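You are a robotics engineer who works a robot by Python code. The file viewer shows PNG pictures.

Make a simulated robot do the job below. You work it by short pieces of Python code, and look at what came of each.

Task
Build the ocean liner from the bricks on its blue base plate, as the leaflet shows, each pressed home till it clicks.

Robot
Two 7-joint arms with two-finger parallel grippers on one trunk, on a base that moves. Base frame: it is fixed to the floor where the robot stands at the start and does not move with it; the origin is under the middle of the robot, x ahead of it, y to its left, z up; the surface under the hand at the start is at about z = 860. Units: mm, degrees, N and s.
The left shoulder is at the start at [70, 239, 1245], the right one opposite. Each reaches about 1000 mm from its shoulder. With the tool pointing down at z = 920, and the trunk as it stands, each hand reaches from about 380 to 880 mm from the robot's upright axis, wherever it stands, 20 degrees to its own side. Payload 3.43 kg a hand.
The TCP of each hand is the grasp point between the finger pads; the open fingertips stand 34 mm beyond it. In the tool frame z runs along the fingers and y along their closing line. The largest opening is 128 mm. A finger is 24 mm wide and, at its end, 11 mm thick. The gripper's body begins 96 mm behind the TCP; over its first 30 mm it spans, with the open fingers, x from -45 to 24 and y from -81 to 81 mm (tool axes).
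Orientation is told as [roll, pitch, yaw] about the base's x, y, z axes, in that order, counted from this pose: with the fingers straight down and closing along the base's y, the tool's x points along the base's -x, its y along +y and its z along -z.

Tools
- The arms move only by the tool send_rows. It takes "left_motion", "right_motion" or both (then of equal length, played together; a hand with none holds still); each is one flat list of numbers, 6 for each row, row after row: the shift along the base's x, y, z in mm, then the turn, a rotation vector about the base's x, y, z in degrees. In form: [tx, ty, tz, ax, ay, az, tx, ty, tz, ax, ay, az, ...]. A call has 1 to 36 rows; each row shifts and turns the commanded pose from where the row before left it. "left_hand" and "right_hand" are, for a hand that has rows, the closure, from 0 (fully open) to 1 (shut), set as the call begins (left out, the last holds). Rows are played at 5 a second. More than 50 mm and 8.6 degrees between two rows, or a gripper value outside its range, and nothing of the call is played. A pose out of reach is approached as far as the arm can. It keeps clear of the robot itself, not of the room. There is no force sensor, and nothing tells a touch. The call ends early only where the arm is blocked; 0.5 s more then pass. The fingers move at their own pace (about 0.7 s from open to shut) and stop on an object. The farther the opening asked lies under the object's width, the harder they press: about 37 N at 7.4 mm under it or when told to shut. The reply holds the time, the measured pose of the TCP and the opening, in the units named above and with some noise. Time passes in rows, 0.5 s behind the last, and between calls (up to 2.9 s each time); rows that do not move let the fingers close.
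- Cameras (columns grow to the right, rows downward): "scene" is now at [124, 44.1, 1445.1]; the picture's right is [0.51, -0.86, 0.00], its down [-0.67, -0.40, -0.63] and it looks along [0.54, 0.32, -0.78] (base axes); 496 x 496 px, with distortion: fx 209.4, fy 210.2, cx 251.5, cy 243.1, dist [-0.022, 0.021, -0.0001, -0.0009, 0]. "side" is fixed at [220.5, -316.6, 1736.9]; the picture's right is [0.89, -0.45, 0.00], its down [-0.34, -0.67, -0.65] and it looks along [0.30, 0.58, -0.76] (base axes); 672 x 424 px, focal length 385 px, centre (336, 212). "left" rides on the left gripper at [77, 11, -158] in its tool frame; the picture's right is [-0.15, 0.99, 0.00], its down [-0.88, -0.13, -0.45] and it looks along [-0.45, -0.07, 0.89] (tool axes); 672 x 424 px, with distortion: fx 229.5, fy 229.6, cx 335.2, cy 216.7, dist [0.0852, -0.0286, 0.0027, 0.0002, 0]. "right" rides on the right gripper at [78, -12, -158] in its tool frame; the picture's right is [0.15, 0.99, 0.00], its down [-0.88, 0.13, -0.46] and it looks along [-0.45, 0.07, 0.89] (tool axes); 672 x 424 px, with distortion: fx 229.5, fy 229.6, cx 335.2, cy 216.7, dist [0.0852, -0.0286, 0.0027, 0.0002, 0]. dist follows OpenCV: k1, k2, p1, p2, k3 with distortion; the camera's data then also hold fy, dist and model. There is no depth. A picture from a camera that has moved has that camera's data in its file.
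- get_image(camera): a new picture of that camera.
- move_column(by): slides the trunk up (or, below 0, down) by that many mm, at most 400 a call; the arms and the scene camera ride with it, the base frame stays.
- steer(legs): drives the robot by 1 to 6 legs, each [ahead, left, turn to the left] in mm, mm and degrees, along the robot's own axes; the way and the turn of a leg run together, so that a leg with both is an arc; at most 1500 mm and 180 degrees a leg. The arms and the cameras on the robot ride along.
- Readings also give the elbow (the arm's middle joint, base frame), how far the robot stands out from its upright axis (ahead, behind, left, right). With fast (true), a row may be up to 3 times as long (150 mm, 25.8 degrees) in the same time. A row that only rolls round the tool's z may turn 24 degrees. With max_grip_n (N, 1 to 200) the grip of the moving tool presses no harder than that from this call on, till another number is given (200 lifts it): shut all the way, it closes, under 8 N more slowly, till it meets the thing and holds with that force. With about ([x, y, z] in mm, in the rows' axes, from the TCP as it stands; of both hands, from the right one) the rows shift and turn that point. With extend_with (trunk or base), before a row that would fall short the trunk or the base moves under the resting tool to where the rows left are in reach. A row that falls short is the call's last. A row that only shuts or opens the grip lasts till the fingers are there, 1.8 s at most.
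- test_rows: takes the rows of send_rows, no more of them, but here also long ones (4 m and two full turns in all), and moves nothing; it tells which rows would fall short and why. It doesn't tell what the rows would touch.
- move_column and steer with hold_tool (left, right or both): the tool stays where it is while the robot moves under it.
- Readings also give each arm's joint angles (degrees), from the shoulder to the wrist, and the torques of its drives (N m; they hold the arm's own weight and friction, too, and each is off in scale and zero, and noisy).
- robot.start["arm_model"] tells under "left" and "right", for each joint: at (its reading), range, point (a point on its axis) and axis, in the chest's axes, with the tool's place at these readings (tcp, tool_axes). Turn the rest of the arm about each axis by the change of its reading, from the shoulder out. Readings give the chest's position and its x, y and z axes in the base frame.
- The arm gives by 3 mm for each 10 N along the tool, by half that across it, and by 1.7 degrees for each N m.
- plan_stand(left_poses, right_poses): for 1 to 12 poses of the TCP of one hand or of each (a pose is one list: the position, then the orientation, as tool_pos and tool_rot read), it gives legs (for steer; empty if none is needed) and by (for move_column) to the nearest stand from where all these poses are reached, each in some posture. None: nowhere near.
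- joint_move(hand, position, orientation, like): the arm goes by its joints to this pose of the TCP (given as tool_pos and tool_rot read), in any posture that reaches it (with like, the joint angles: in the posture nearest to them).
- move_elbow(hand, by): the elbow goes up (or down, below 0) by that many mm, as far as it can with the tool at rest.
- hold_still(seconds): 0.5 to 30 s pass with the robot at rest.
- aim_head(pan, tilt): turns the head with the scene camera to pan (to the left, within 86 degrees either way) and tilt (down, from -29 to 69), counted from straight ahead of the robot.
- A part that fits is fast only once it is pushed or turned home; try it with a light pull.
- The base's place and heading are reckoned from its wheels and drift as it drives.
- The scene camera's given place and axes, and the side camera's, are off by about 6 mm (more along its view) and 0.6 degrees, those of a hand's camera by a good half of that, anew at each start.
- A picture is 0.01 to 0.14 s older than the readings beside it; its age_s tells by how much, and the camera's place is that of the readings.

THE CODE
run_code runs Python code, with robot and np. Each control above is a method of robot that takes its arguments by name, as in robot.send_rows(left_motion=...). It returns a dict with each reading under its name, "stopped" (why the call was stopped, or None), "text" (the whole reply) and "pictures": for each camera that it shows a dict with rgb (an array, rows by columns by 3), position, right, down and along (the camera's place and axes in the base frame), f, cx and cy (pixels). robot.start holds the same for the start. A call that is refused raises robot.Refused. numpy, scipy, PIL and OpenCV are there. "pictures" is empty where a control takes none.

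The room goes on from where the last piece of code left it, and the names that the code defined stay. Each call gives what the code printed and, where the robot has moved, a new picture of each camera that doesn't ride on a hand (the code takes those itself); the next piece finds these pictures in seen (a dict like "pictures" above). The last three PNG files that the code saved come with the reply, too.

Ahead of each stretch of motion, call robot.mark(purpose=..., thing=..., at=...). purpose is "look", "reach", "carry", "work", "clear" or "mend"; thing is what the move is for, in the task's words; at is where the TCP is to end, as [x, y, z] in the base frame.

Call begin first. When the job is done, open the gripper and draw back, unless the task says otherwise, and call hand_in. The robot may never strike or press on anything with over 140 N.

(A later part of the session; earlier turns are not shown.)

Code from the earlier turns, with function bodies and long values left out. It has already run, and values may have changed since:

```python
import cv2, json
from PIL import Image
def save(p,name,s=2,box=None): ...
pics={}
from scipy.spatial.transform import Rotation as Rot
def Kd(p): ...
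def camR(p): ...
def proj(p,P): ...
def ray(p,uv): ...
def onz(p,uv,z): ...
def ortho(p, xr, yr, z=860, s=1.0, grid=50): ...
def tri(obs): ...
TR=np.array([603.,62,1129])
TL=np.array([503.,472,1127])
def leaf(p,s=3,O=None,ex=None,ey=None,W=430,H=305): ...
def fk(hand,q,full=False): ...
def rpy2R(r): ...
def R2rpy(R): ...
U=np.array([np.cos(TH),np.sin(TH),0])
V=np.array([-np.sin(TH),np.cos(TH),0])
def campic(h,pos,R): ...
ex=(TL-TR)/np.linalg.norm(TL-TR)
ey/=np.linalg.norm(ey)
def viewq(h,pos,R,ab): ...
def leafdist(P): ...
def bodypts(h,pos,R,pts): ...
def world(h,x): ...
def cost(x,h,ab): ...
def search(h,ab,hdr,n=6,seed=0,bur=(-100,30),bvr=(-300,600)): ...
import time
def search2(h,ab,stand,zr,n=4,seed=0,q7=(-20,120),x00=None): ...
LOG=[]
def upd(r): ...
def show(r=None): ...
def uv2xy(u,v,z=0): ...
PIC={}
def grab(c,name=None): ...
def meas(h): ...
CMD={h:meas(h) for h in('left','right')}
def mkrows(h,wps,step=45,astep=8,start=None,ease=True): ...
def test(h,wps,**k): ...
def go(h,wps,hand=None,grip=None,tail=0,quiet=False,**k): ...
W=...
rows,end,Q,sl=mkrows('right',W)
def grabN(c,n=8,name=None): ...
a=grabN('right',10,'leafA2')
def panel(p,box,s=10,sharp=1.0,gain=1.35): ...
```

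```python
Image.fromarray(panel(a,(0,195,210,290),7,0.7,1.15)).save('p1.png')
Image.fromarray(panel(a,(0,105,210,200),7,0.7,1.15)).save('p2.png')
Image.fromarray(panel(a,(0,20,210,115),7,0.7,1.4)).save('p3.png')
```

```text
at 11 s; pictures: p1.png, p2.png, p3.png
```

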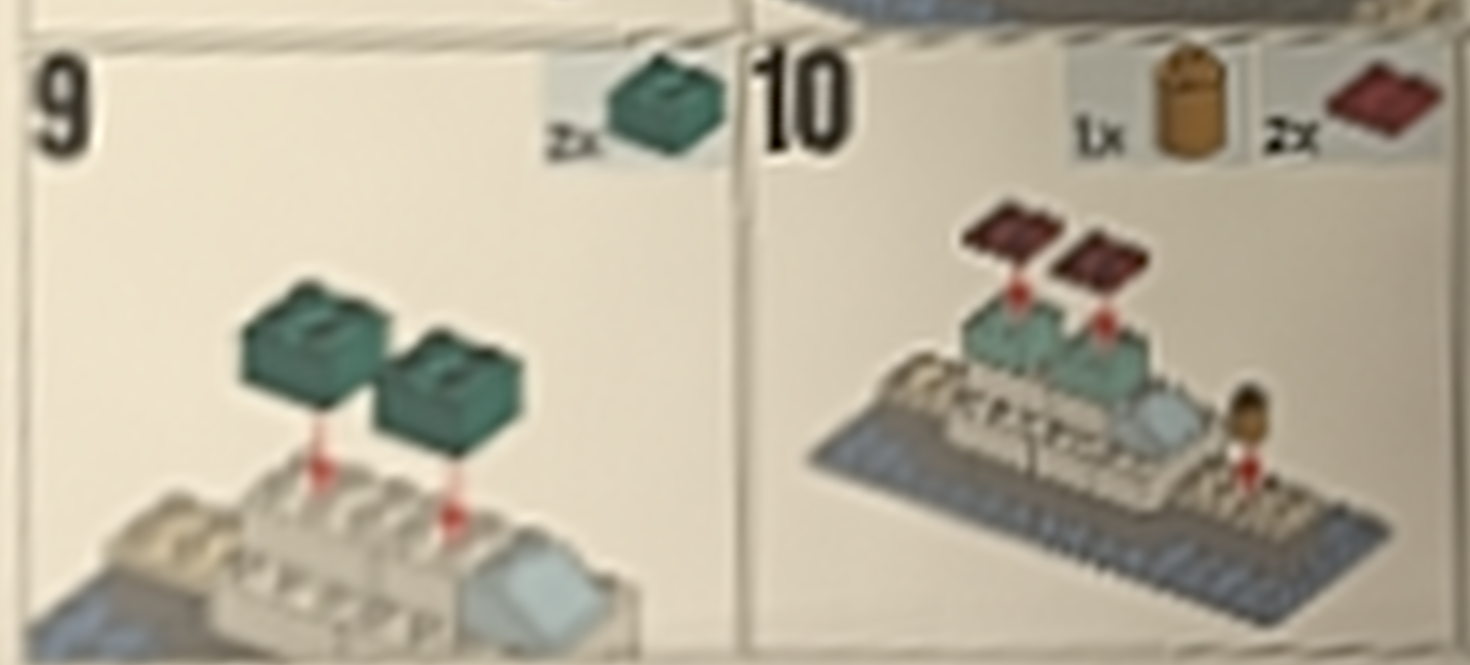

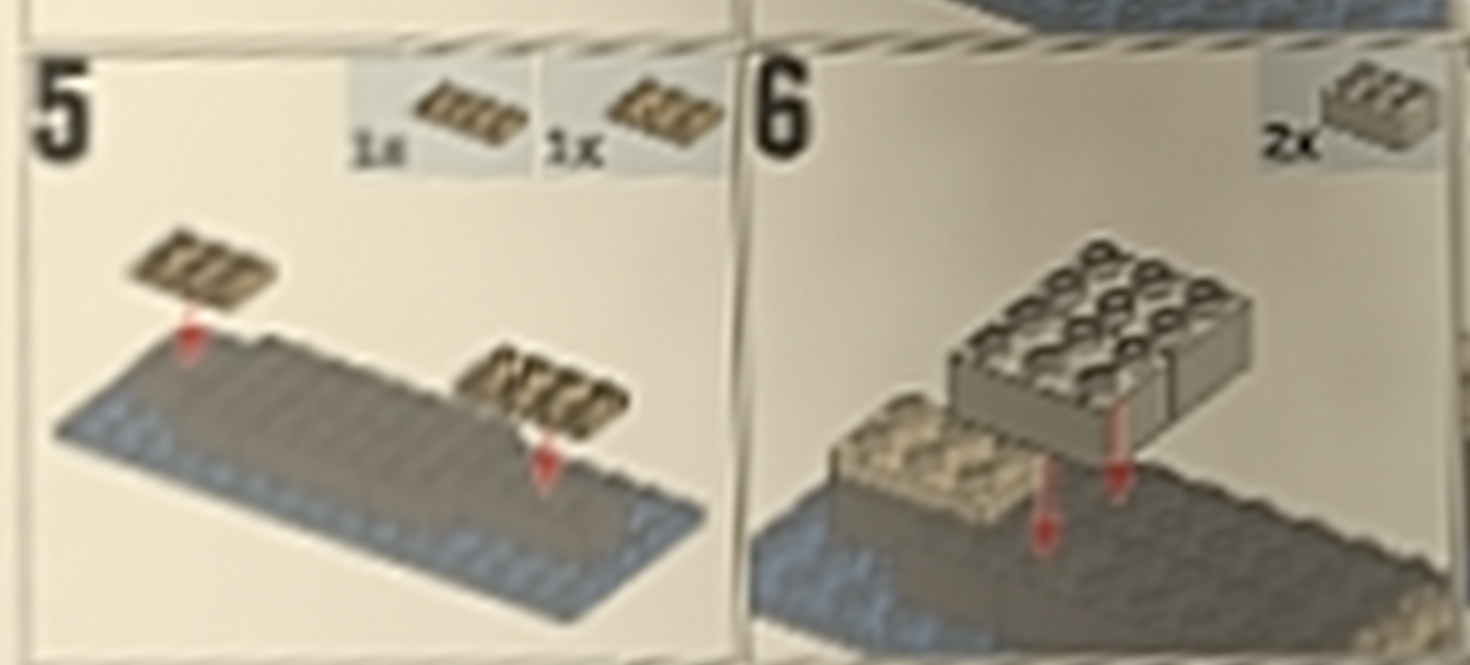

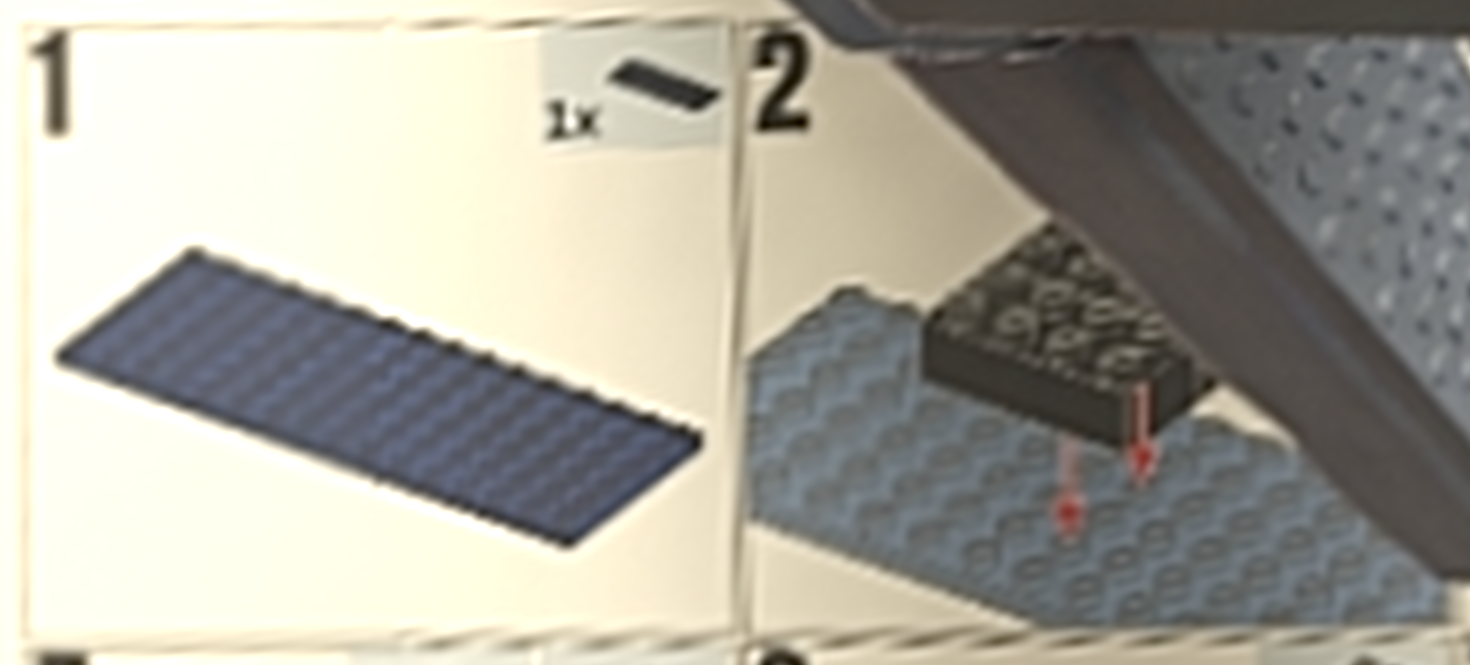

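```python
a0=ortho(PIC['side1'],(-1000,800),(-600,1900),0,0.36,200); a1=ortho(PIC['l1'],(-1000,800),(-600,1900),0,0.36,200)
Image.fromarray(np.concatenate([a0,a1],0)).save('floor.png')
save(PIC['side1'],'s.png',4,(0,200,336,424))
for n in ['r1','leafA','l1']:
    p=PIC[n]; print(n,np.round(p['tool_R'].T@(p['position']-p['tool_pos']),2),np.round(camR(p)@p['tool_R'],4).tolist())
print(LOG[-1]['text'])
```

```text
r1 [  77.38  -12.16 -157.84] [[0.1456, 0.9893, 0.0025], [-0.8807, 0.1307, -0.4553], [-0.4508, 0.0641, 0.8903]]
leafA [  77.74  -11.01 -160.6 ] [[0.1478, 0.989, 0.0], [-0.8802, 0.1316, -0.4559], [-0.4509, 0.0674, 0.89]]
l1 [  76.87   10.61 -157.2 ] [[-0.1447, 0.9895, 0.0005], [-0.881, -0.1286, -0.4554], [-0.4505, -0.0664, 0.8903]]
time_s: 11.3
left_tool_pos: [210.1, 955.5, 1267.7]
left_tool_rot: [-0.1, 0.1, 13.4]
left_opening: 128.2
left_joint angles: [12.9, 105.8, -3.4, 116.4, 108.2, -91.7, 24.5]
left_joint torques: [6.72, 21.89, 10.03, -2.78, 0.12, 0.04, 0.04]
left_elbow: [-131.3, 986.5, 1481.7]
right_tool_pos: [630.5, 413.9, 1087.8]
right_tool_rot: [0.1, -24.2, -168.9]
right_opening: 128.1
right_joint angles: [87.2, 8.7, -95.3, 48.2, -72.1, 101.7, 42.6]
right_joint torques: [32.55, -2.16, 10.17, 0.13, 0.45, 0.32, 0.26]
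right_elbow: [491.2, 184.1, 1341.0]
right joints allow a turn about the tool's z of: [130.0, -210.0]
trunk travel left (down, up): [-848.0, 92.0]
robot x, y, heading: [-48.9, 334.4, 13.2]
stands out: [849.0, 299.0, 735.0, 347.0]
chest position: [-47.9, 337.3, 1367.5]
chest axes: [[0.9731, 0.2303, -0.0037], [-0.2303, 0.9731, -0.0019], [0.0031, 0.0027, 1.0]]
head pan, tilt: [30.7, 50.7]
at 11 s; pictures: floor.png, s.png
```

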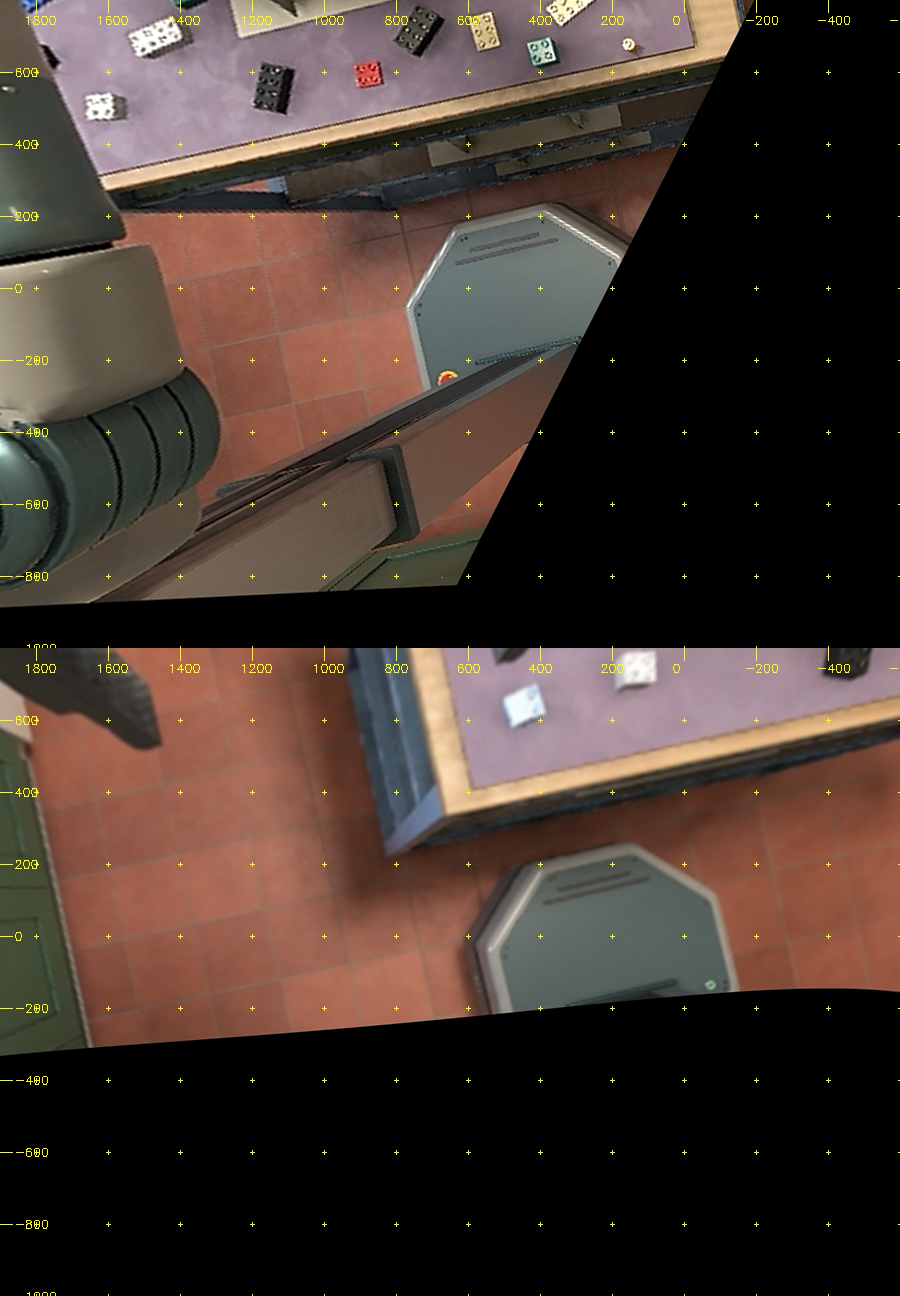

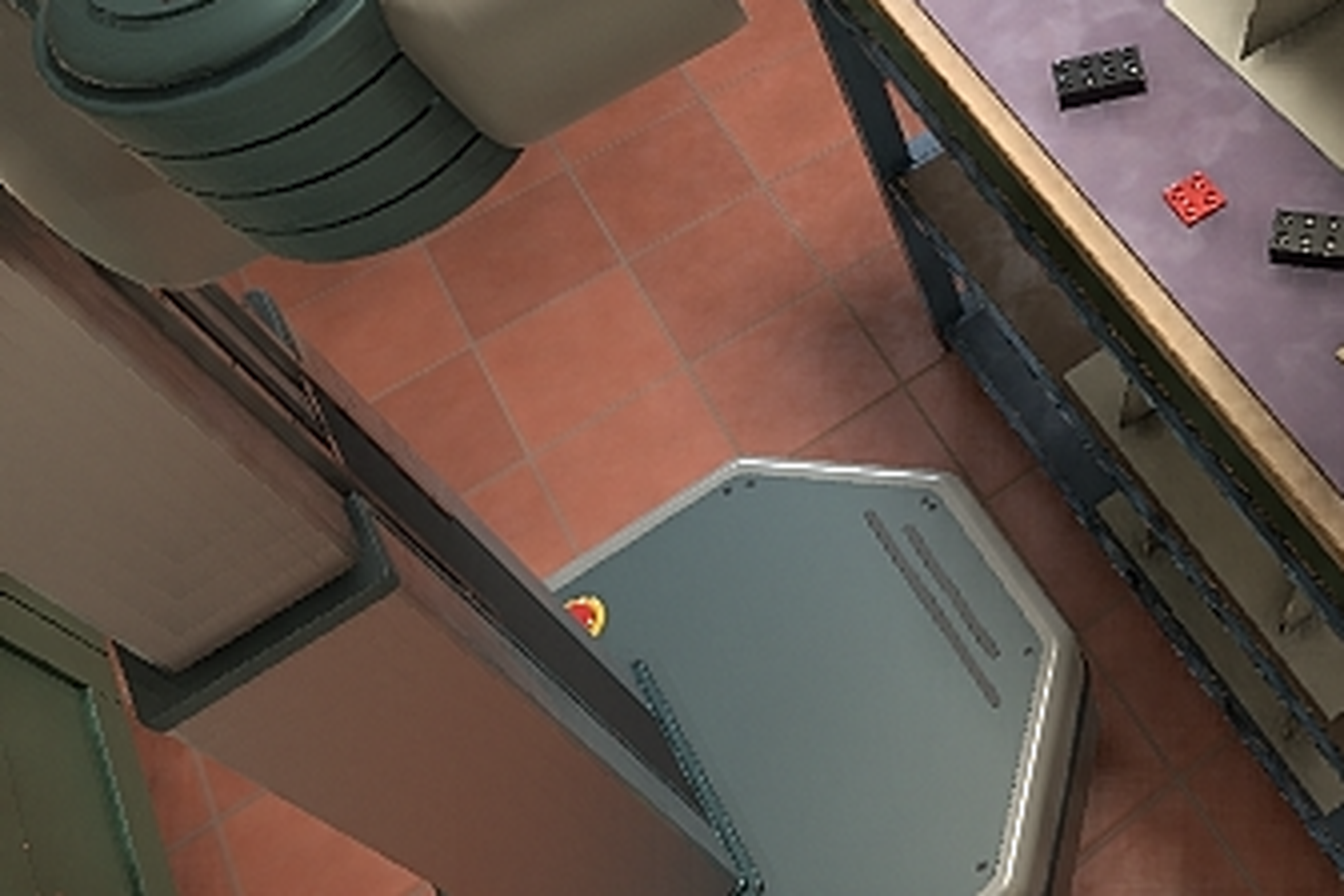

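```python
for i in range(5):
    r=upd(robot.hold_still(seconds=0.5)); p=grab('right')
    print(r['time_s'],r['right_tool_pos'],r['right_tool_rot'],p['position'],p['along'],p['right'],np.round(p['tool_R'].T@(p['position']-p['tool_pos']),2),r['chest position'],r['right_joint torques'])
print(CMD['right'][0],R2rpy(CMD['right'][1]))
```

```text
11.8 [630.3, 413.9, 1087.5] [0.1, -24.2, -168.9] [ 762.3  451.2 1202.1] [-0.7485 -0.2169 -0.6266] [ 0.3232 -0.9445 -0.0591] [  77.72  -10.91 -160.59] [-47.9, 337.4, 1367.5] [32.61, -1.6, 10.05, 0.92, 0.2, 0.43, 0.29]
12.3 [630.2, 413.9, 1087.5] [0.1, -24.2, -168.9] [ 762.2  451.3 1202.1] [-0.7485 -0.217  -0.6266] [ 0.3232 -0.9445 -0.0592] [  77.74  -11.01 -160.6 ] [-47.8, 337.4, 1367.5] [33.6, -0.91, 9.14, 0.44, 0.35, 0.43, 0.31]
12.8 [630.2, 413.9, 1087.5] [0.1, -24.2, -168.9] [ 762.2  451.3 1202.1] [-0.7485 -0.2171 -0.6266] [ 0.3233 -0.9445 -0.0592] [  77.74  -11.01 -160.6 ] [-47.9, 337.4, 1367.5] [34.16, -2.18, 10.41, -0.65, 0.43, 0.5, 0.42]
13.3 [630.2, 413.9, 1087.5] [0.1, -24.2, -168.9] [ 762.2  451.3 1202.1] [-0.7485 -0.2171 -0.6266] [ 0.3233 -0.9445 -0.0591] [  77.74  -11.01 -160.6 ] [-47.9, 337.4, 1367.5] [33.85, -1.29, 10.91, 0.69, 0.42, 0.53, 0.33]
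13.8 [630.2, 413.9, 1087.5] [0.1, -24.2, -168.9] [ 762.2  451.3 1202.1] [-0.7485 -0.2171 -0.6266] [ 0.3233 -0.9445 -0.0591] [  77.74  -11.01 -160.6 ] [-47.9, 337.4, 1367.5] [33.66, -0.75, 10.51, -0.11, 0.18, 0.56, 0.41]
[ 630.89928301  420.13104468 1090.        ] [   0.  -24. -169.]
at 14 s; pictures: scene, side
```

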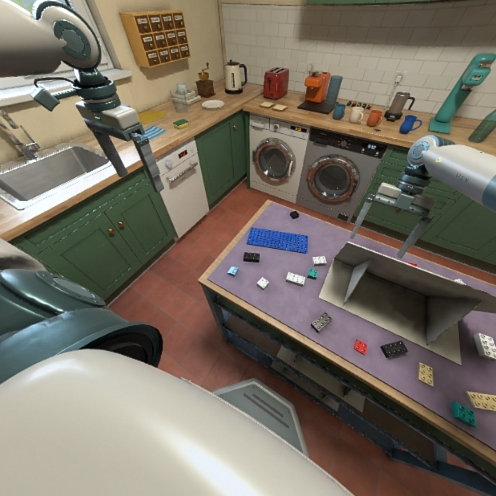

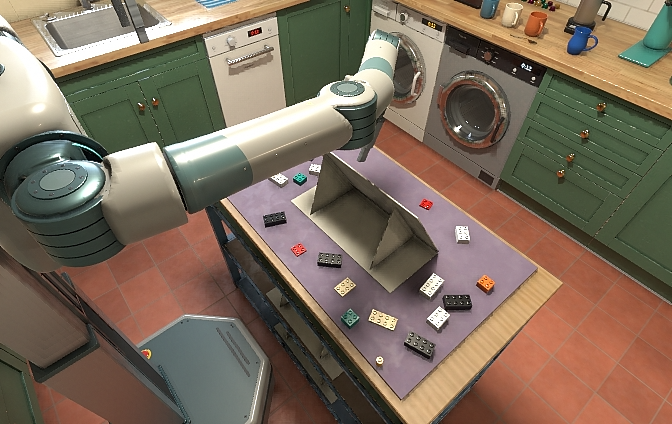

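```python
a=grabN('right',10,'leafA2')
save(a,'p1.png',5,(0,0,280,205))
Image.fromarray(ortho(a,(280,780),(450,900),866,2.4,50)).save('p2.png')
Image.fromarray(ortho(PIC['r1'],(280,780),(450,900),866,2.4,50)).save('p3.png')
```

```text
at 14 s; pictures: p1.png, p2.png, p3.png
```

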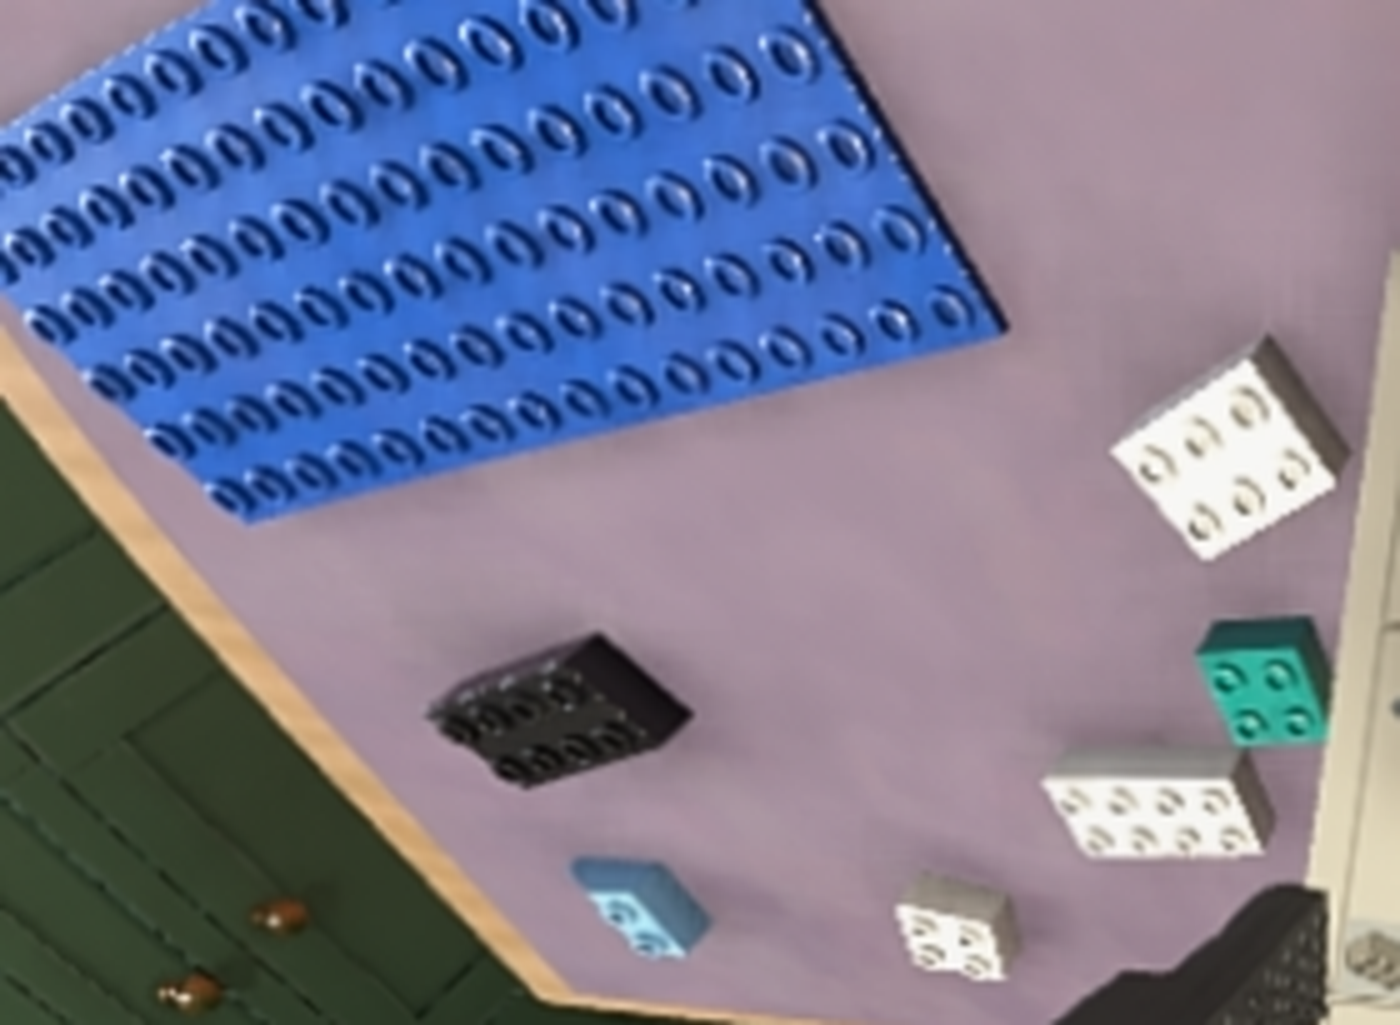

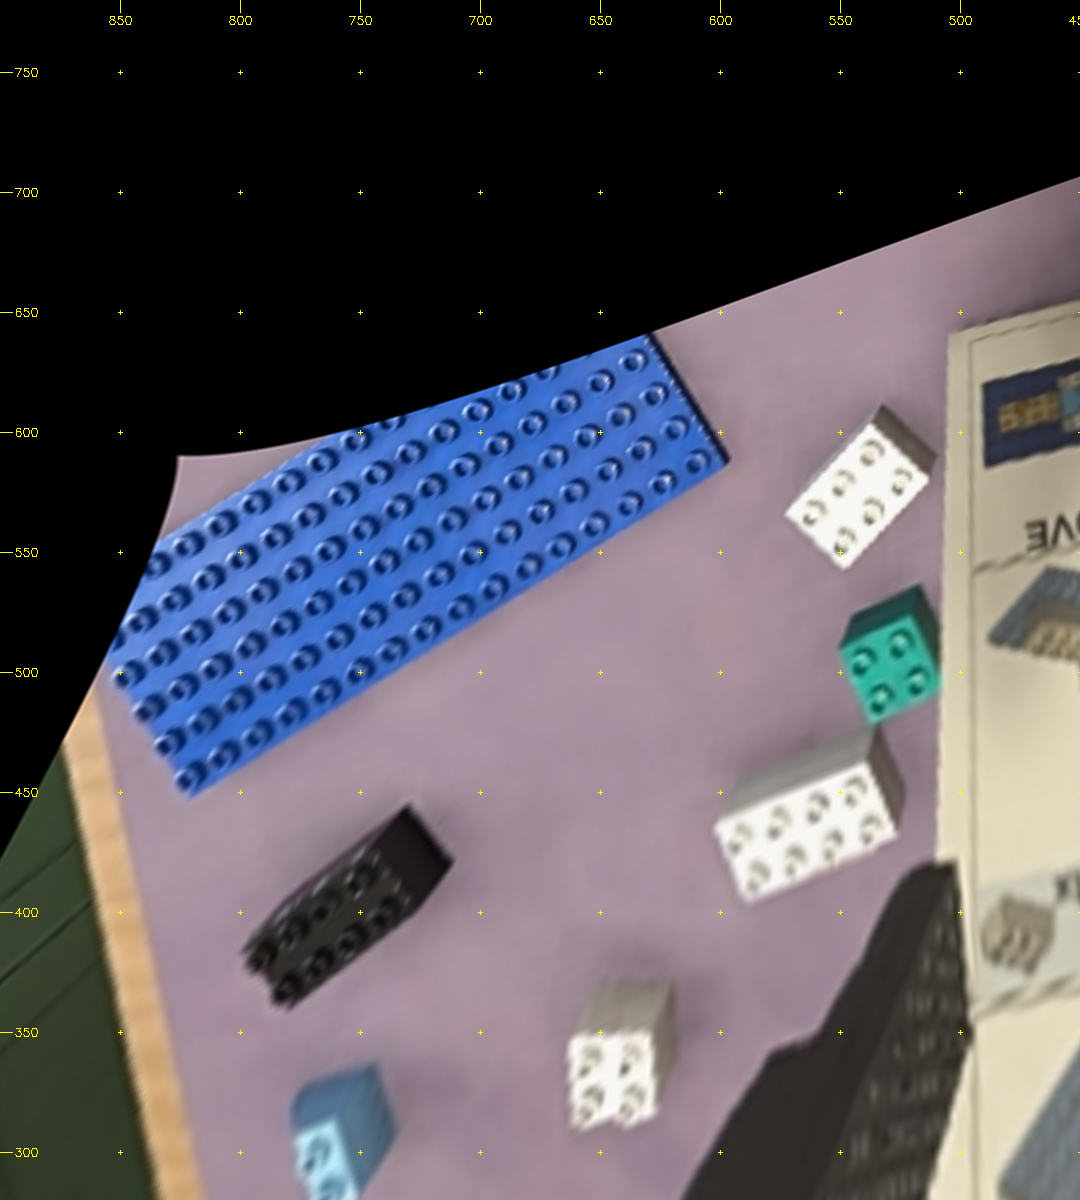

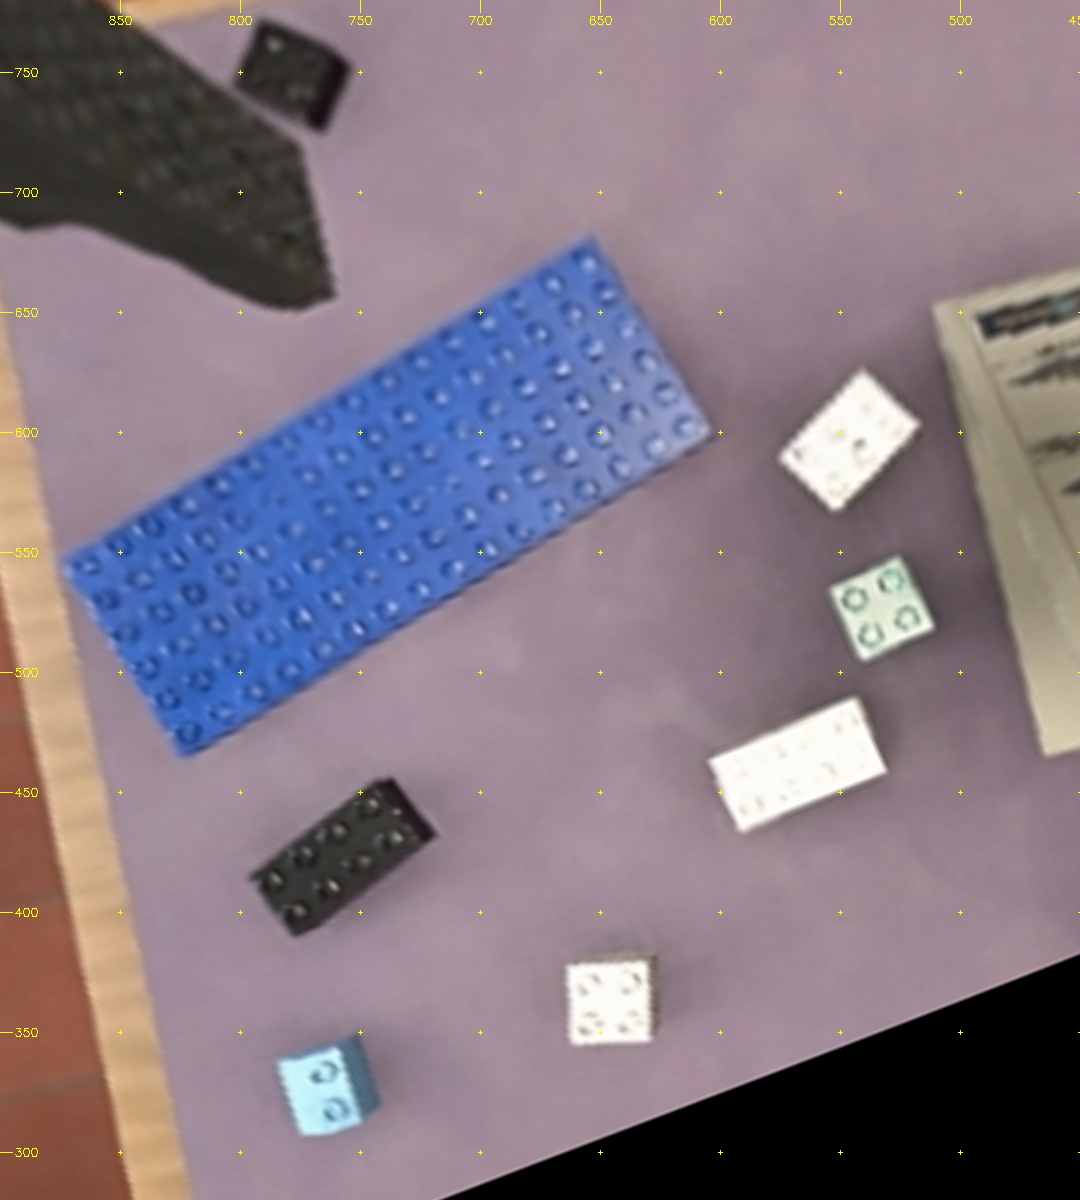

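```python
SS=3
def make_rays(p):
    K,d=Kd(p); H,W=p['rgb'].shape[:2]
    rs=np.random.RandomState(0)
    u,v=np.meshgrid((np.arange(W*SS)+.5)/SS-.5,(np.arange(H*SS)+.5)/SS-.5)
    u=u+rs.uniform(-.5,.5,u.shape)/SS; v=v+rs.uniform(-.5,.5,v.shape)/SS
    n=cv2.undistortPointsIter(np.stack([u,v],-1).reshape(-1,1,2),K,d,None,None,(cv2.TERM_CRITERIA_COUNT,20,0)).reshape(H*SS,W*SS,2)
    return n.astype(np.float32)
RAYS=make_rays(pics['right'])
CAM0=dict(pics['right']); CAM0.update(position=np.zeros(3),right=np.array([1.,0,0]),down=np.array([0,1.,0]),along=np.array([0,0,1.]))
G=dict(r=4.7,ri=3.2,sh=4.4,pt=3.2,gap=0.2,bh=19.2,ph=6.4,P=16.0)
def T(R=None,t=None):
    M=np.eye(4)
    if R is not None: M[:3,:3]=R
    if t is not None: M[:3,3]=t
    return M
def Tz(x,y,z,yaw): return T(Rot.from_euler('z',yaw,degrees=True).as_matrix(),[x,y,z])
inv=np.linalg.inv
def ap(M,P): return np.asarray(P,float)@M[:3,:3].T+M[:3,3]
def boxp(lo,hi,extra=()):
    lo=np.array(lo,float);hi=np.array(hi,float)
    pl=[((0,0,1),hi[2],0),((1,0,0),hi[0],1),((-1,0,0),-lo[0],2),((0,1,0),hi[1],3),((0,-1,0),-lo[1],4),((0,0,-1),-lo[2],5)]+list(extra)
    vs=np.array([[x,y,z] for x in np.linspace(lo[0],hi[0],3) for y in np.linspace(lo[1],hi[1],3) for z in (lo[2],hi[2])])
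    return ('poly',pl,vs)
NL=18
def shape(kind):
    """origin at the middle of the underside; x along the first count"""
    typ,nx,ny=kind; P=G['P']
    h={'brick':G['bh'],'plate':G['ph'],'base':G['pt'],'slope':G['bh'],'round':G['bh']}[typ]
    a=nx*P/2-G['gap']/2;b=ny*P/2-G['gap']/2
    st=[((i+.5-nx/2)*P,(j+.5-ny/2)*P) for i in range(nx) for j in range(ny)]
    if typ=='slope':
        n=np.array([h-G.get('lip',3.4),0,a]);n=n/np.linalg.norm(n)
        pr=[boxp((-a,-b,0),(a,b,h),[(tuple(n),n[2]*h,5)])]; st=[s for s in st if s[0]<0]
    elif typ=='round': pr=[('cyl',0,0,a,0,0,h,(0,1,2,3,4))]
    else: pr=[boxp((-a,-b,0),(a,b,h))]
    pr+=[('cyl',x,y,G['r'],G['ri'],h,h+G['sh'],(6,7,8,9,10)) for x,y in st]
    return pr
def render(objs,roi):
    """objs: [(prims, T object->camera, label base)]"""
    x0,y0,x1,y1=roi; rays=RAYS[y0*SS:y1*SS,x0*SS:x1*SS]
    lab=np.zeros(rays.shape[:2],np.int32); zb=np.full(rays.shape[:2],1e9,np.float32)
    for prims,M,base in objs:
        Ri=M[:3,:3].T.astype(np.float32); o=(-Ri@M[:3,3]).astype(np.float32)
        cy=[q for q in prims if q[0]=='cyl']; bbs={}
        if cy:
            vs=np.array([[[q[1]+sx*q[3],q[2]+sy*q[3],z] for sx in(-1,1) for sy in(-1,1) for z in q[5:7]] for q in cy])
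            uvs=proj(CAM0,ap(M,vs))
        k=0
        for q in prims:
            if q[0]=='cyl': uv=uvs[k];k+=1
            else: uv=proj(CAM0,ap(M,q[2]))
            if np.isnan(uv).all(): continue
            if np.isnan(uv).any():
                if q[0]=='cyl': continue
                lo=np.array([x0,y0]);hi=np.array([x1,y1])
            else:
                mg=1 if q[0]=='cyl' else 4
                lo=np.floor(uv.min(0)-mg+.5).astype(int);hi=np.ceil(uv.max(0)+mg+.5).astype(int)
            a0,b0=max(lo[0],x0)-x0,max(lo[1],y0)-y0; a1,b1=min(hi[0],x1)-x0,min(hi[1],y1)-y0
            if a1<=a0 or b1<=b0: continue
            s=(slice(b0*SS,b1*SS),slice(a0*SS,a1*SS)); rx=rays[s][...,0];ry=rays[s][...,1]
            if q[0]=='poly':
                te=np.full(rx.shape,-1e9,np.float32);tx=np.full(rx.shape,1e9,np.float32);l=np.zeros(rx.shape,np.int32)
                for n,c,li in q[1]:
                    n=np.array(n,np.float32);nc=n@Ri; dn=rx*nc[0]+ry*nc[1]+nc[2]; num=np.float32(c-n@o)
                    with np.errstate(divide='ignore',invalid='ignore'): t=num/dn
                    if num<0:
                        t=np.where(dn<0,t,np.float32(2e9)); m=t>te; l[m]=li; te=np.maximum(te,t)
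                    else: tx=np.minimum(tx,np.where(dn>0,t,np.float32(1e9)))
                hit=(te<tx)&(te>0)&(te<zb[s])
            else:
                _,cx,cy_,r,ri,z0,z1,ls=q
                dx=rx*Ri[0,0]+ry*Ri[0,1]+Ri[0,2];dy=rx*Ri[1,0]+ry*Ri[1,1]+Ri[1,2];dz=rx*Ri[2,0]+ry*Ri[2,1]+Ri[2,2]
                ox,oy=o[0]-cx,o[1]-cy_
                tt=(z1-o[2])/dz; tb=(z0-o[2])/dz
                px=ox+tt*dx;py=oy+tt*dy; rho=px*px+py*py
                A=dx*dx+dy*dy+1e-12;B=px*dx+py*dy;D=B*B-A*(rho-r*r)
                ts=(-B-np.sqrt(np.maximum(D,0)))/A
                side=(rho>r*r)&(D>0)&(ts>0)&(tt+ts<tb)
                te=np.where(side,tt+ts,tt)
                l=np.where(side,ls[1]+((px+ts*dx)>0)+2*((py+ts*dy)>0),ls[0]).astype(np.int32)
                if ri>0:
                    ti=(-B+np.sqrt(np.maximum(B*B-A*(rho-ri*ri),0)))/A
                    l=np.where(rho<ri*ri,np.where(ti<(tb-tt)*G.get('hd',1.0),11+((px+ti*dx)>0)+2*((py+ti*dy)>0),15),l)
                hit=(side|(rho<=r*r))&(te<zb[s])&(dz<0)
            lab[s][hit]=(l+base)[hit]; zb[s][hit]=te[hit]
    return lab
def finger_prims(opening,m=0.):
    pr=[]
    for s in(1,-1):
        y0=opening/2
        for (za,zb_,th,w) in [(-8,34,12,12),(-100,2,20,13)]:
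            ys=sorted([s*(y0-m*0.5),s*(y0+th+m)]); pr.append(boxp((-w-m,ys[0],za-m),(w+m,ys[1],zb_+m)))
    return pr
BODY=np.zeros((424,672),np.uint8); cv2.fillPoly(BODY,[np.array([(0,424),(0,385),(82,300),(112,270),(135,255),(165,260),(530,298),(560,322),(584,368),(630,424)],np.int32)],1)
def Tcam(p): return T(camR(p).T,np.array(p['position'],float))   # given camera -> base
XN=T(np.array([[0.1478,0.989,0.0],[-0.8802,0.1316,-0.4559],[-0.4509,0.0674,0.89]]).T,[78,-12,-158]); u_,s_,vt_=np.linalg.svd(XN[:3,:3]); XN[:3,:3]=u_@vt_
X=XN.copy()   # calibrated camera -> tool
def Ttool(p): return Tcam(p)@inv(XN)
def Tc(p): return Ttool(p)@X
def fit(p,build,x0,steps,iters=10,blur=0.65,band=4,extra_mask=None,fing=True,show=None,roi=None,s=4,prior=None,verbose=False,use=None):
    """build(x) -> [(kind or prims, T object->camera, colour group)]"""
    img=p.get('f32',p['rgb'].astype(np.float32)); x=np.array(x0,float); steps=np.array(steps,float)
    def objs(x):
        return [(shape(k) if isinstance(k,tuple) else k,M,1+g*NL) for k,M,g in build(x)]
    ob=objs(x)
    if roi is None:
        l=render([o for o in ob if use is None or (o[2]-1)//NL in use],(0,0,672,424))[::SS,::SS]>0; ys,xs=np.nonzero(l)
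        roi=(max(xs.min()-12,0),max(ys.min()-12,0),min(xs.max()+13,672),min(ys.max()+13,424))
    x0_,y0_,x1_,y1_=roi; I=img[y0_:y1_,x0_:x1_]; H,W=I.shape[:2]
    free=BODY[y0_:y1_,x0_:x1_]==0
    if fing:
        f=render([(finger_prims(p['opening'],1.5),inv(X),1)],roi)[1::SS,1::SS]>0
        free&=cv2.dilate(f.astype(np.uint8),np.ones((3,3)))==0
    if extra_mask is not None: free&=extra_mask[y0_:y1_,x0_:x1_]==0
    pix=(np.arange(H*SS)//SS)[:,None]*W+(np.arange(W*SS)//SS)[None,:]
    gx,gy=np.meshgrid(np.linspace(-1,1,W,dtype=np.float32),np.linspace(-1,1,H,dtype=np.float32))
    bl=lambda a:cv2.GaussianBlur(a,(0,0),blur,borderType=cv2.BORDER_REPLICATE)
    w=None
    for it in range(iters):
        lab=render(objs(x),roi); nl=1+NL*(1+max(o[2] for o in ob)//NL)
        inside=(lab>0) if use is None else ((lab>0)&np.isin((lab-1)//NL,use))
        m=(cv2.dilate(inside[1::SS,1::SS].astype(np.uint8),cv2.getStructuringElement(cv2.MORPH_ELLIPSE,(2*band+1,2*band+1)))>0)&free
        ids=np.nonzero(np.bincount(lab.ravel(),minlength=nl))[0]; mp=np.zeros(nl,int); mp[ids]=np.arange(len(ids))
        cov=(np.bincount((pix*len(ids)+mp[lab]).ravel(),minlength=H*W*len(ids)).reshape(H,W,-1)/SS**2).astype(np.float32)
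        cov=bl(cov).reshape(H,W,-1); C=cov[m]; area=C.sum(0); big=np.nonzero(area>150)[0]
        mx=(C[:,big]*gx[m][:,None]).sum(0)/area[big]; my=(C[:,big]*gy[m][:,None]).sum(0)/area[big]
        A=np.c_[C,C[:,big]*(gx[m][:,None]-mx),C[:,big]*(gy[m][:,None]-my)].astype(np.float64)
        y=I[m].astype(np.float64); w=np.ones(len(y)); mean=y.mean(0)
        for k in range(3):
            Aw=A*w[:,None]; col=np.linalg.solve(Aw.T@A+0.05*np.eye(A.shape[1]),Aw.T@(y-mean))
            res=y-mean-A@col; e=np.linalg.norm(res,axis=1); sc=max(np.median(e)*2.5,14)*(3 if it<iters//3 else 1); w=1/(1+(e/sc)**2)
        tab=np.zeros((nl,9),np.float32); tab[ids,:3]=col[:len(ids)]; nb=len(big)
        cx_=col[len(ids):len(ids)+nb];cy_=col[len(ids)+nb:]
        tab[ids[big],3:6]=cx_;tab[ids[big],6:9]=cy_;tab[ids[big],:3]-=cx_*mx[:,None]+cy_*my[:,None]
        def synth(l):
            ch=[cv2.resize(np.take(np.ascontiguousarray(tab[:,k:k+3]),l,axis=0),(W,H),interpolation=cv2.INTER_AREA) for k in(0,3,6)]
            return bl(ch[0]+ch[1]*gx[...,None]+ch[2]*gy[...,None])
        if it==iters-1: break
        if it<3 or it%2==0:
            J=[]
            for k in range(len(x)):
                d=np.zeros(len(x));d[k]=steps[k]
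                J.append((synth(render(objs(x+d),roi))-synth(render(objs(x-d),roi)))/2)
        Jm=np.stack([j[m] for j in J],-1).astype(np.float64)   # n,3,k
        Aw=A*w[:,None]; Pj=np.linalg.solve(Aw.T@A+0.05*np.eye(A.shape[1]),Aw.T@Jm.reshape(len(y),-1))
        Jm=Jm-(A@Pj).reshape(Jm.shape)
        Jf=Jm.reshape(-1,len(x)); wf=np.repeat(w,3); Hs=(Jf*wf[:,None]).T@Jf; g=(Jf*wf[:,None]).T@res.ravel()
        s2=np.sum(wf*res.ravel()**2)/wf.sum()*6
        if prior is not None:
            pw=s2*(steps/np.array(prior))**2; Hs=Hs+np.diag(pw); g=g-pw*(x-np.array(x0))/steps
        dx=np.linalg.solve(Hs+1e-6*np.trace(Hs)*np.eye(len(x)),g); dx*=1.3; dx/=max(1,np.abs(dx).max()/6)
        x=x+dx*steps
        if verbose: print(it,np.round(x,2),round(float(np.sqrt(np.mean(e**2))),1))
    sd=np.sqrt(np.diag(inv(Hs+1e-9*np.eye(len(x))))*s2)*steps if iters>1 else 0*x
    if show:
        sy=np.clip(synth(lab)+mean,0,255); sy[~m]=I[~m]*0.5
        g_=lambda a:(255*(np.clip(a,0,255)/255)**0.75).astype(np.uint8)
        up=lambda a:cv2.resize(a,(W*s,H*s),interpolation=cv2.INTER_CUBIC)
        a1=g_(up(I)); a2=a1.copy(); lu=cv2.resize(lab.astype(np.float32),(W*s,H*s),interpolation=cv2.INTER_NEAREST).astype(int)
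        loc=(lu-1)%NL; lu=np.where((lu>0)&(loc>=7)&(loc<=10),lu-loc+0,np.where((lu>0)&(loc>=11),lu-loc+6,lu))
        lu=cv2.medianBlur((lu%251).astype(np.uint8),5)
        ed=(lu!=np.roll(lu,1,0))|(lu!=np.roll(lu,1,1)); a2[ed]=(255,255,0)
        parts=[a1,a2,g_(up(sy))]
        out=np.concatenate(parts,1 if W<=1.3*H else 0)
        if isinstance(show,list): show.append(out)
        else: Image.fromarray(out).save(show)
    return x,sd,float(np.sqrt(np.mean(e**2)))
def pose6(x): return T(Rot.from_euler('xyz',[x[4],x[5],x[3]],degrees=True).as_matrix(),x[:3])
BASE=('base',16,6)
t0=time.time()
p=PIC['leafA2']
b=lambda x:[(BASE,inv(Tc(p))@pose6(x),0)]
xA,sd,e=fit(p,b,[558,737,860,-59,0,0],[.5,.5,.7,.2,.4,.3],iters=1,show='p1.png',s=3,roi=(0,0,230,130))
p=PIC['r1']
xB,sd,e=fit(p,b,[573.5,738,862,-58.5,0,0],[.7,.7,1.5,.3,.8,.5],iters=9,show='p2.png',s=5,verbose=True)
print(xB,sd,e,time.time()-t0)
```

```text
0 [ 5.7302e+02  7.3701e+02  8.6413e+02 -5.8420e+01  5.4000e-01  5.1000e-01] 20.4
1 [ 5.7293e+02  7.3652e+02  8.6527e+02 -5.8390e+01  6.5000e-01  7.5000e-01] 19.2
2 [ 5.7282e+02  7.3634e+02  8.6586e+02 -5.8400e+01  6.0000e-01  8.3000e-01] 18.9
3 [ 5.7277e+02  7.3621e+02  8.6636e+02 -5.8400e+01  5.1000e-01  7.4000e-01] 18.9
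4 [ 5.7273e+02  7.3621e+02  8.6655e+02 -5.8380e+01  4.8000e-01  8.4000e-01] 18.9
5 [ 5.7272e+02  7.3619e+02  8.6659e+02 -5.8360e+01  4.7000e-01  8.8000e-01] 18.8
6 [ 5.7269e+02  7.3613e+02  8.6683e+02 -5.8360e+01  4.9000e-01  9.0000e-01] 18.9
7 [ 5.7268e+02  7.3606e+02  8.6699e+02 -5.8370e+01  4.5000e-01  8.6000e-01] 18.9
[ 5.72676263e+02  7.36061120e+02  8.66992737e+02 -5.83674499e+01
  4.53738488e-01  8.62983628e-01] [0.04368379 0.08736608 0.18880166 0.02867423 0.1018007  0.06204706] 18.90780390447744 5.705664396286011
at 14 s; pictures: p1.png, p2.png
```

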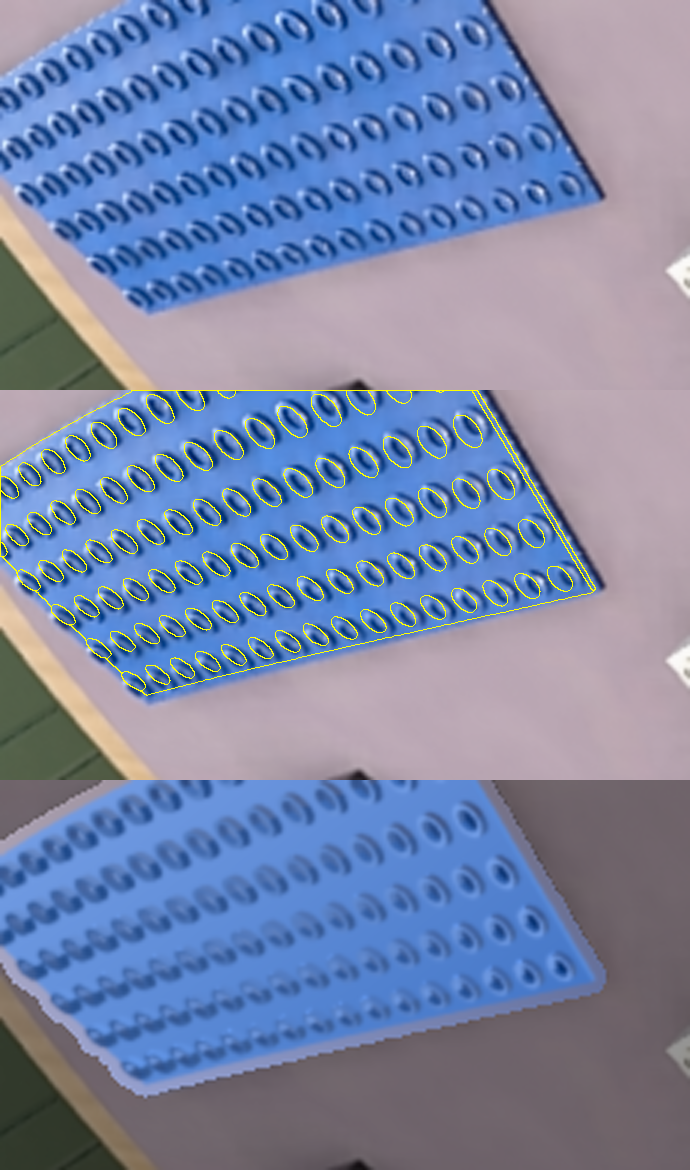

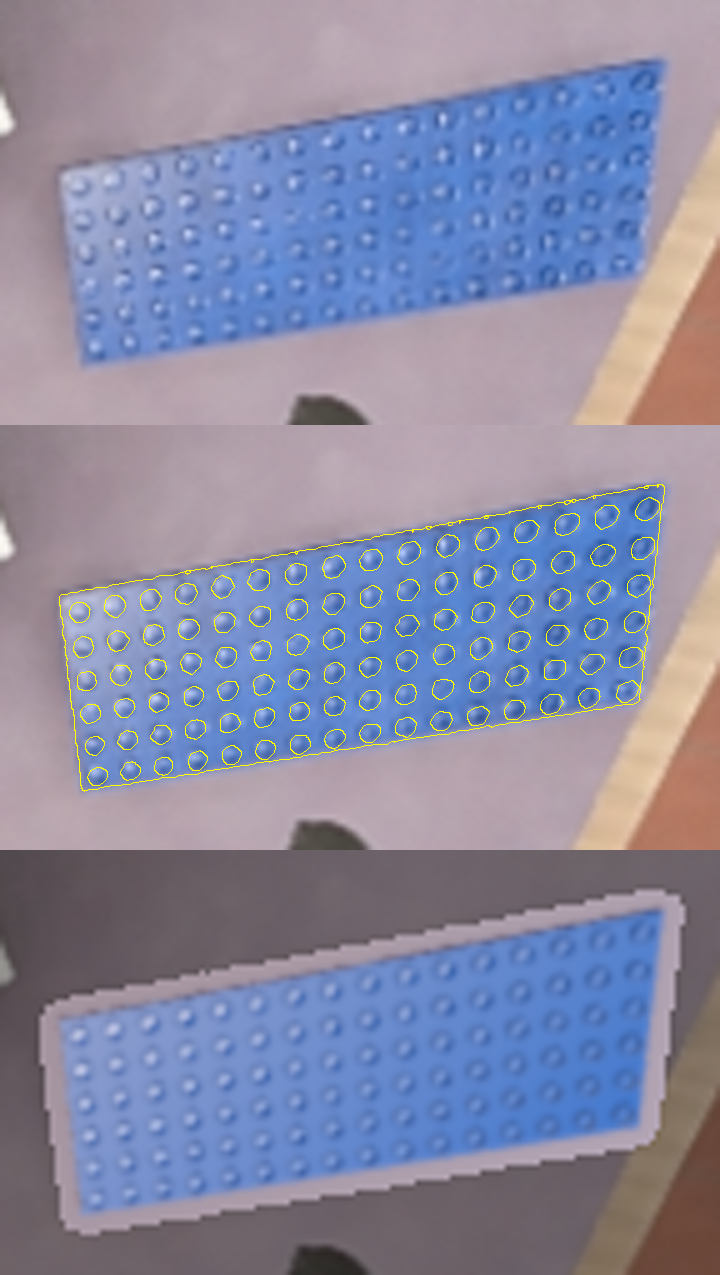

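```python
np.set_printoptions(suppress=True,linewidth=170,precision=3)
p=PIC['leafA2']
xA,sd,e=fit(p,b,[556,734,860,-59,0,0],[.4,.4,.5,.2,.4,.2],iters=12,roi=(0,0,230,130))
print(xA,sd,e)
def bg(x):
    G.update(r=x[6],ri=x[7],sh=x[8],pt=x[9]); return [(shape(BASE),inv(Tc(p))@pose6(x)@Tz(0,0,3.2-x[9],0),0)]
xg,sd,e=fit(p,bg,list(xA)+[4.7,3.2,4.4,3.2],[.4,.4,.5,.2,.4,.2,.3,.3,.4,.4],iters=12,roi=(0,0,230,130),show='p1.png',s=4,blur=0.55)
print(xg,sd,e)
G.update(r=4.7,ri=3.2,sh=4.4,pt=3.2)
# brick heights from the white 2x3 and 2x4 in the same view
out=[]
for kind,x0 in [(('brick',3,2),[583,536,860,-44]),(('brick',4,2),[456,559,860,-67])]:
    def bb(x):
        G.update(bh=x[4],sh=x[5]); return [(shape(kind),inv(Tc(p))@Tz(*x[:4]),0)]
    xx,sd,e=fit(p,bb,x0+[19.2,4.4],[.4,.4,.8,.7,.5,.5],iters=14,show=out,s=6,blur=0.55); print(xx,sd,e)
G.update(bh=19.2,sh=4.4)
def stack(out,name):
    w=max(o.shape[1] for o in out); Image.fromarray(np.concatenate([np.pad(o,((0,4),(0,w-o.shape[1]),(0,0))) for o in out],0)).save(name)
stack(out,'p2.png')
```

```text
[560.446 731.778 866.246 -58.261  -0.142   0.896] [0.021 0.027 0.033 0.008 0.023 0.01 ] 26.44638123372244
[561.956 729.878 868.77  -58.209  -0.142   0.44    4.772   3.087   4.269   6.159] [0.017 0.022 0.029 0.006 0.018 0.008 0.011 0.013 0.022 0.08 ] 22.931159913915923
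[585.298 537.086 867.665 -43.493  19.602   3.739] [0.05  0.027 0.1   0.047 0.081 0.077] 15.917260266106467
[456.123 556.912 868.718 -67.75   19.832   3.779] [0.086 0.04  0.103 0.076 0.117 0.12 ] 18.687331240819184
Traceback (most recent call last):
  File "code18", line 20, in <module>
    stack(out,'p2.png')
    ~~~~~^^^^^^^^^^^^^^
  File "code18", line 19, in stack
    w=max(o.shape[1] for o in out); Image.fromarray(np.concatenate([np.pad(o,((0,4),(0,w-o.shape[1]),(0,0))) for o in out],0)).save(name)
ValueError: max() iterable argument is empty
at 14 s; pictures: p1.png
```

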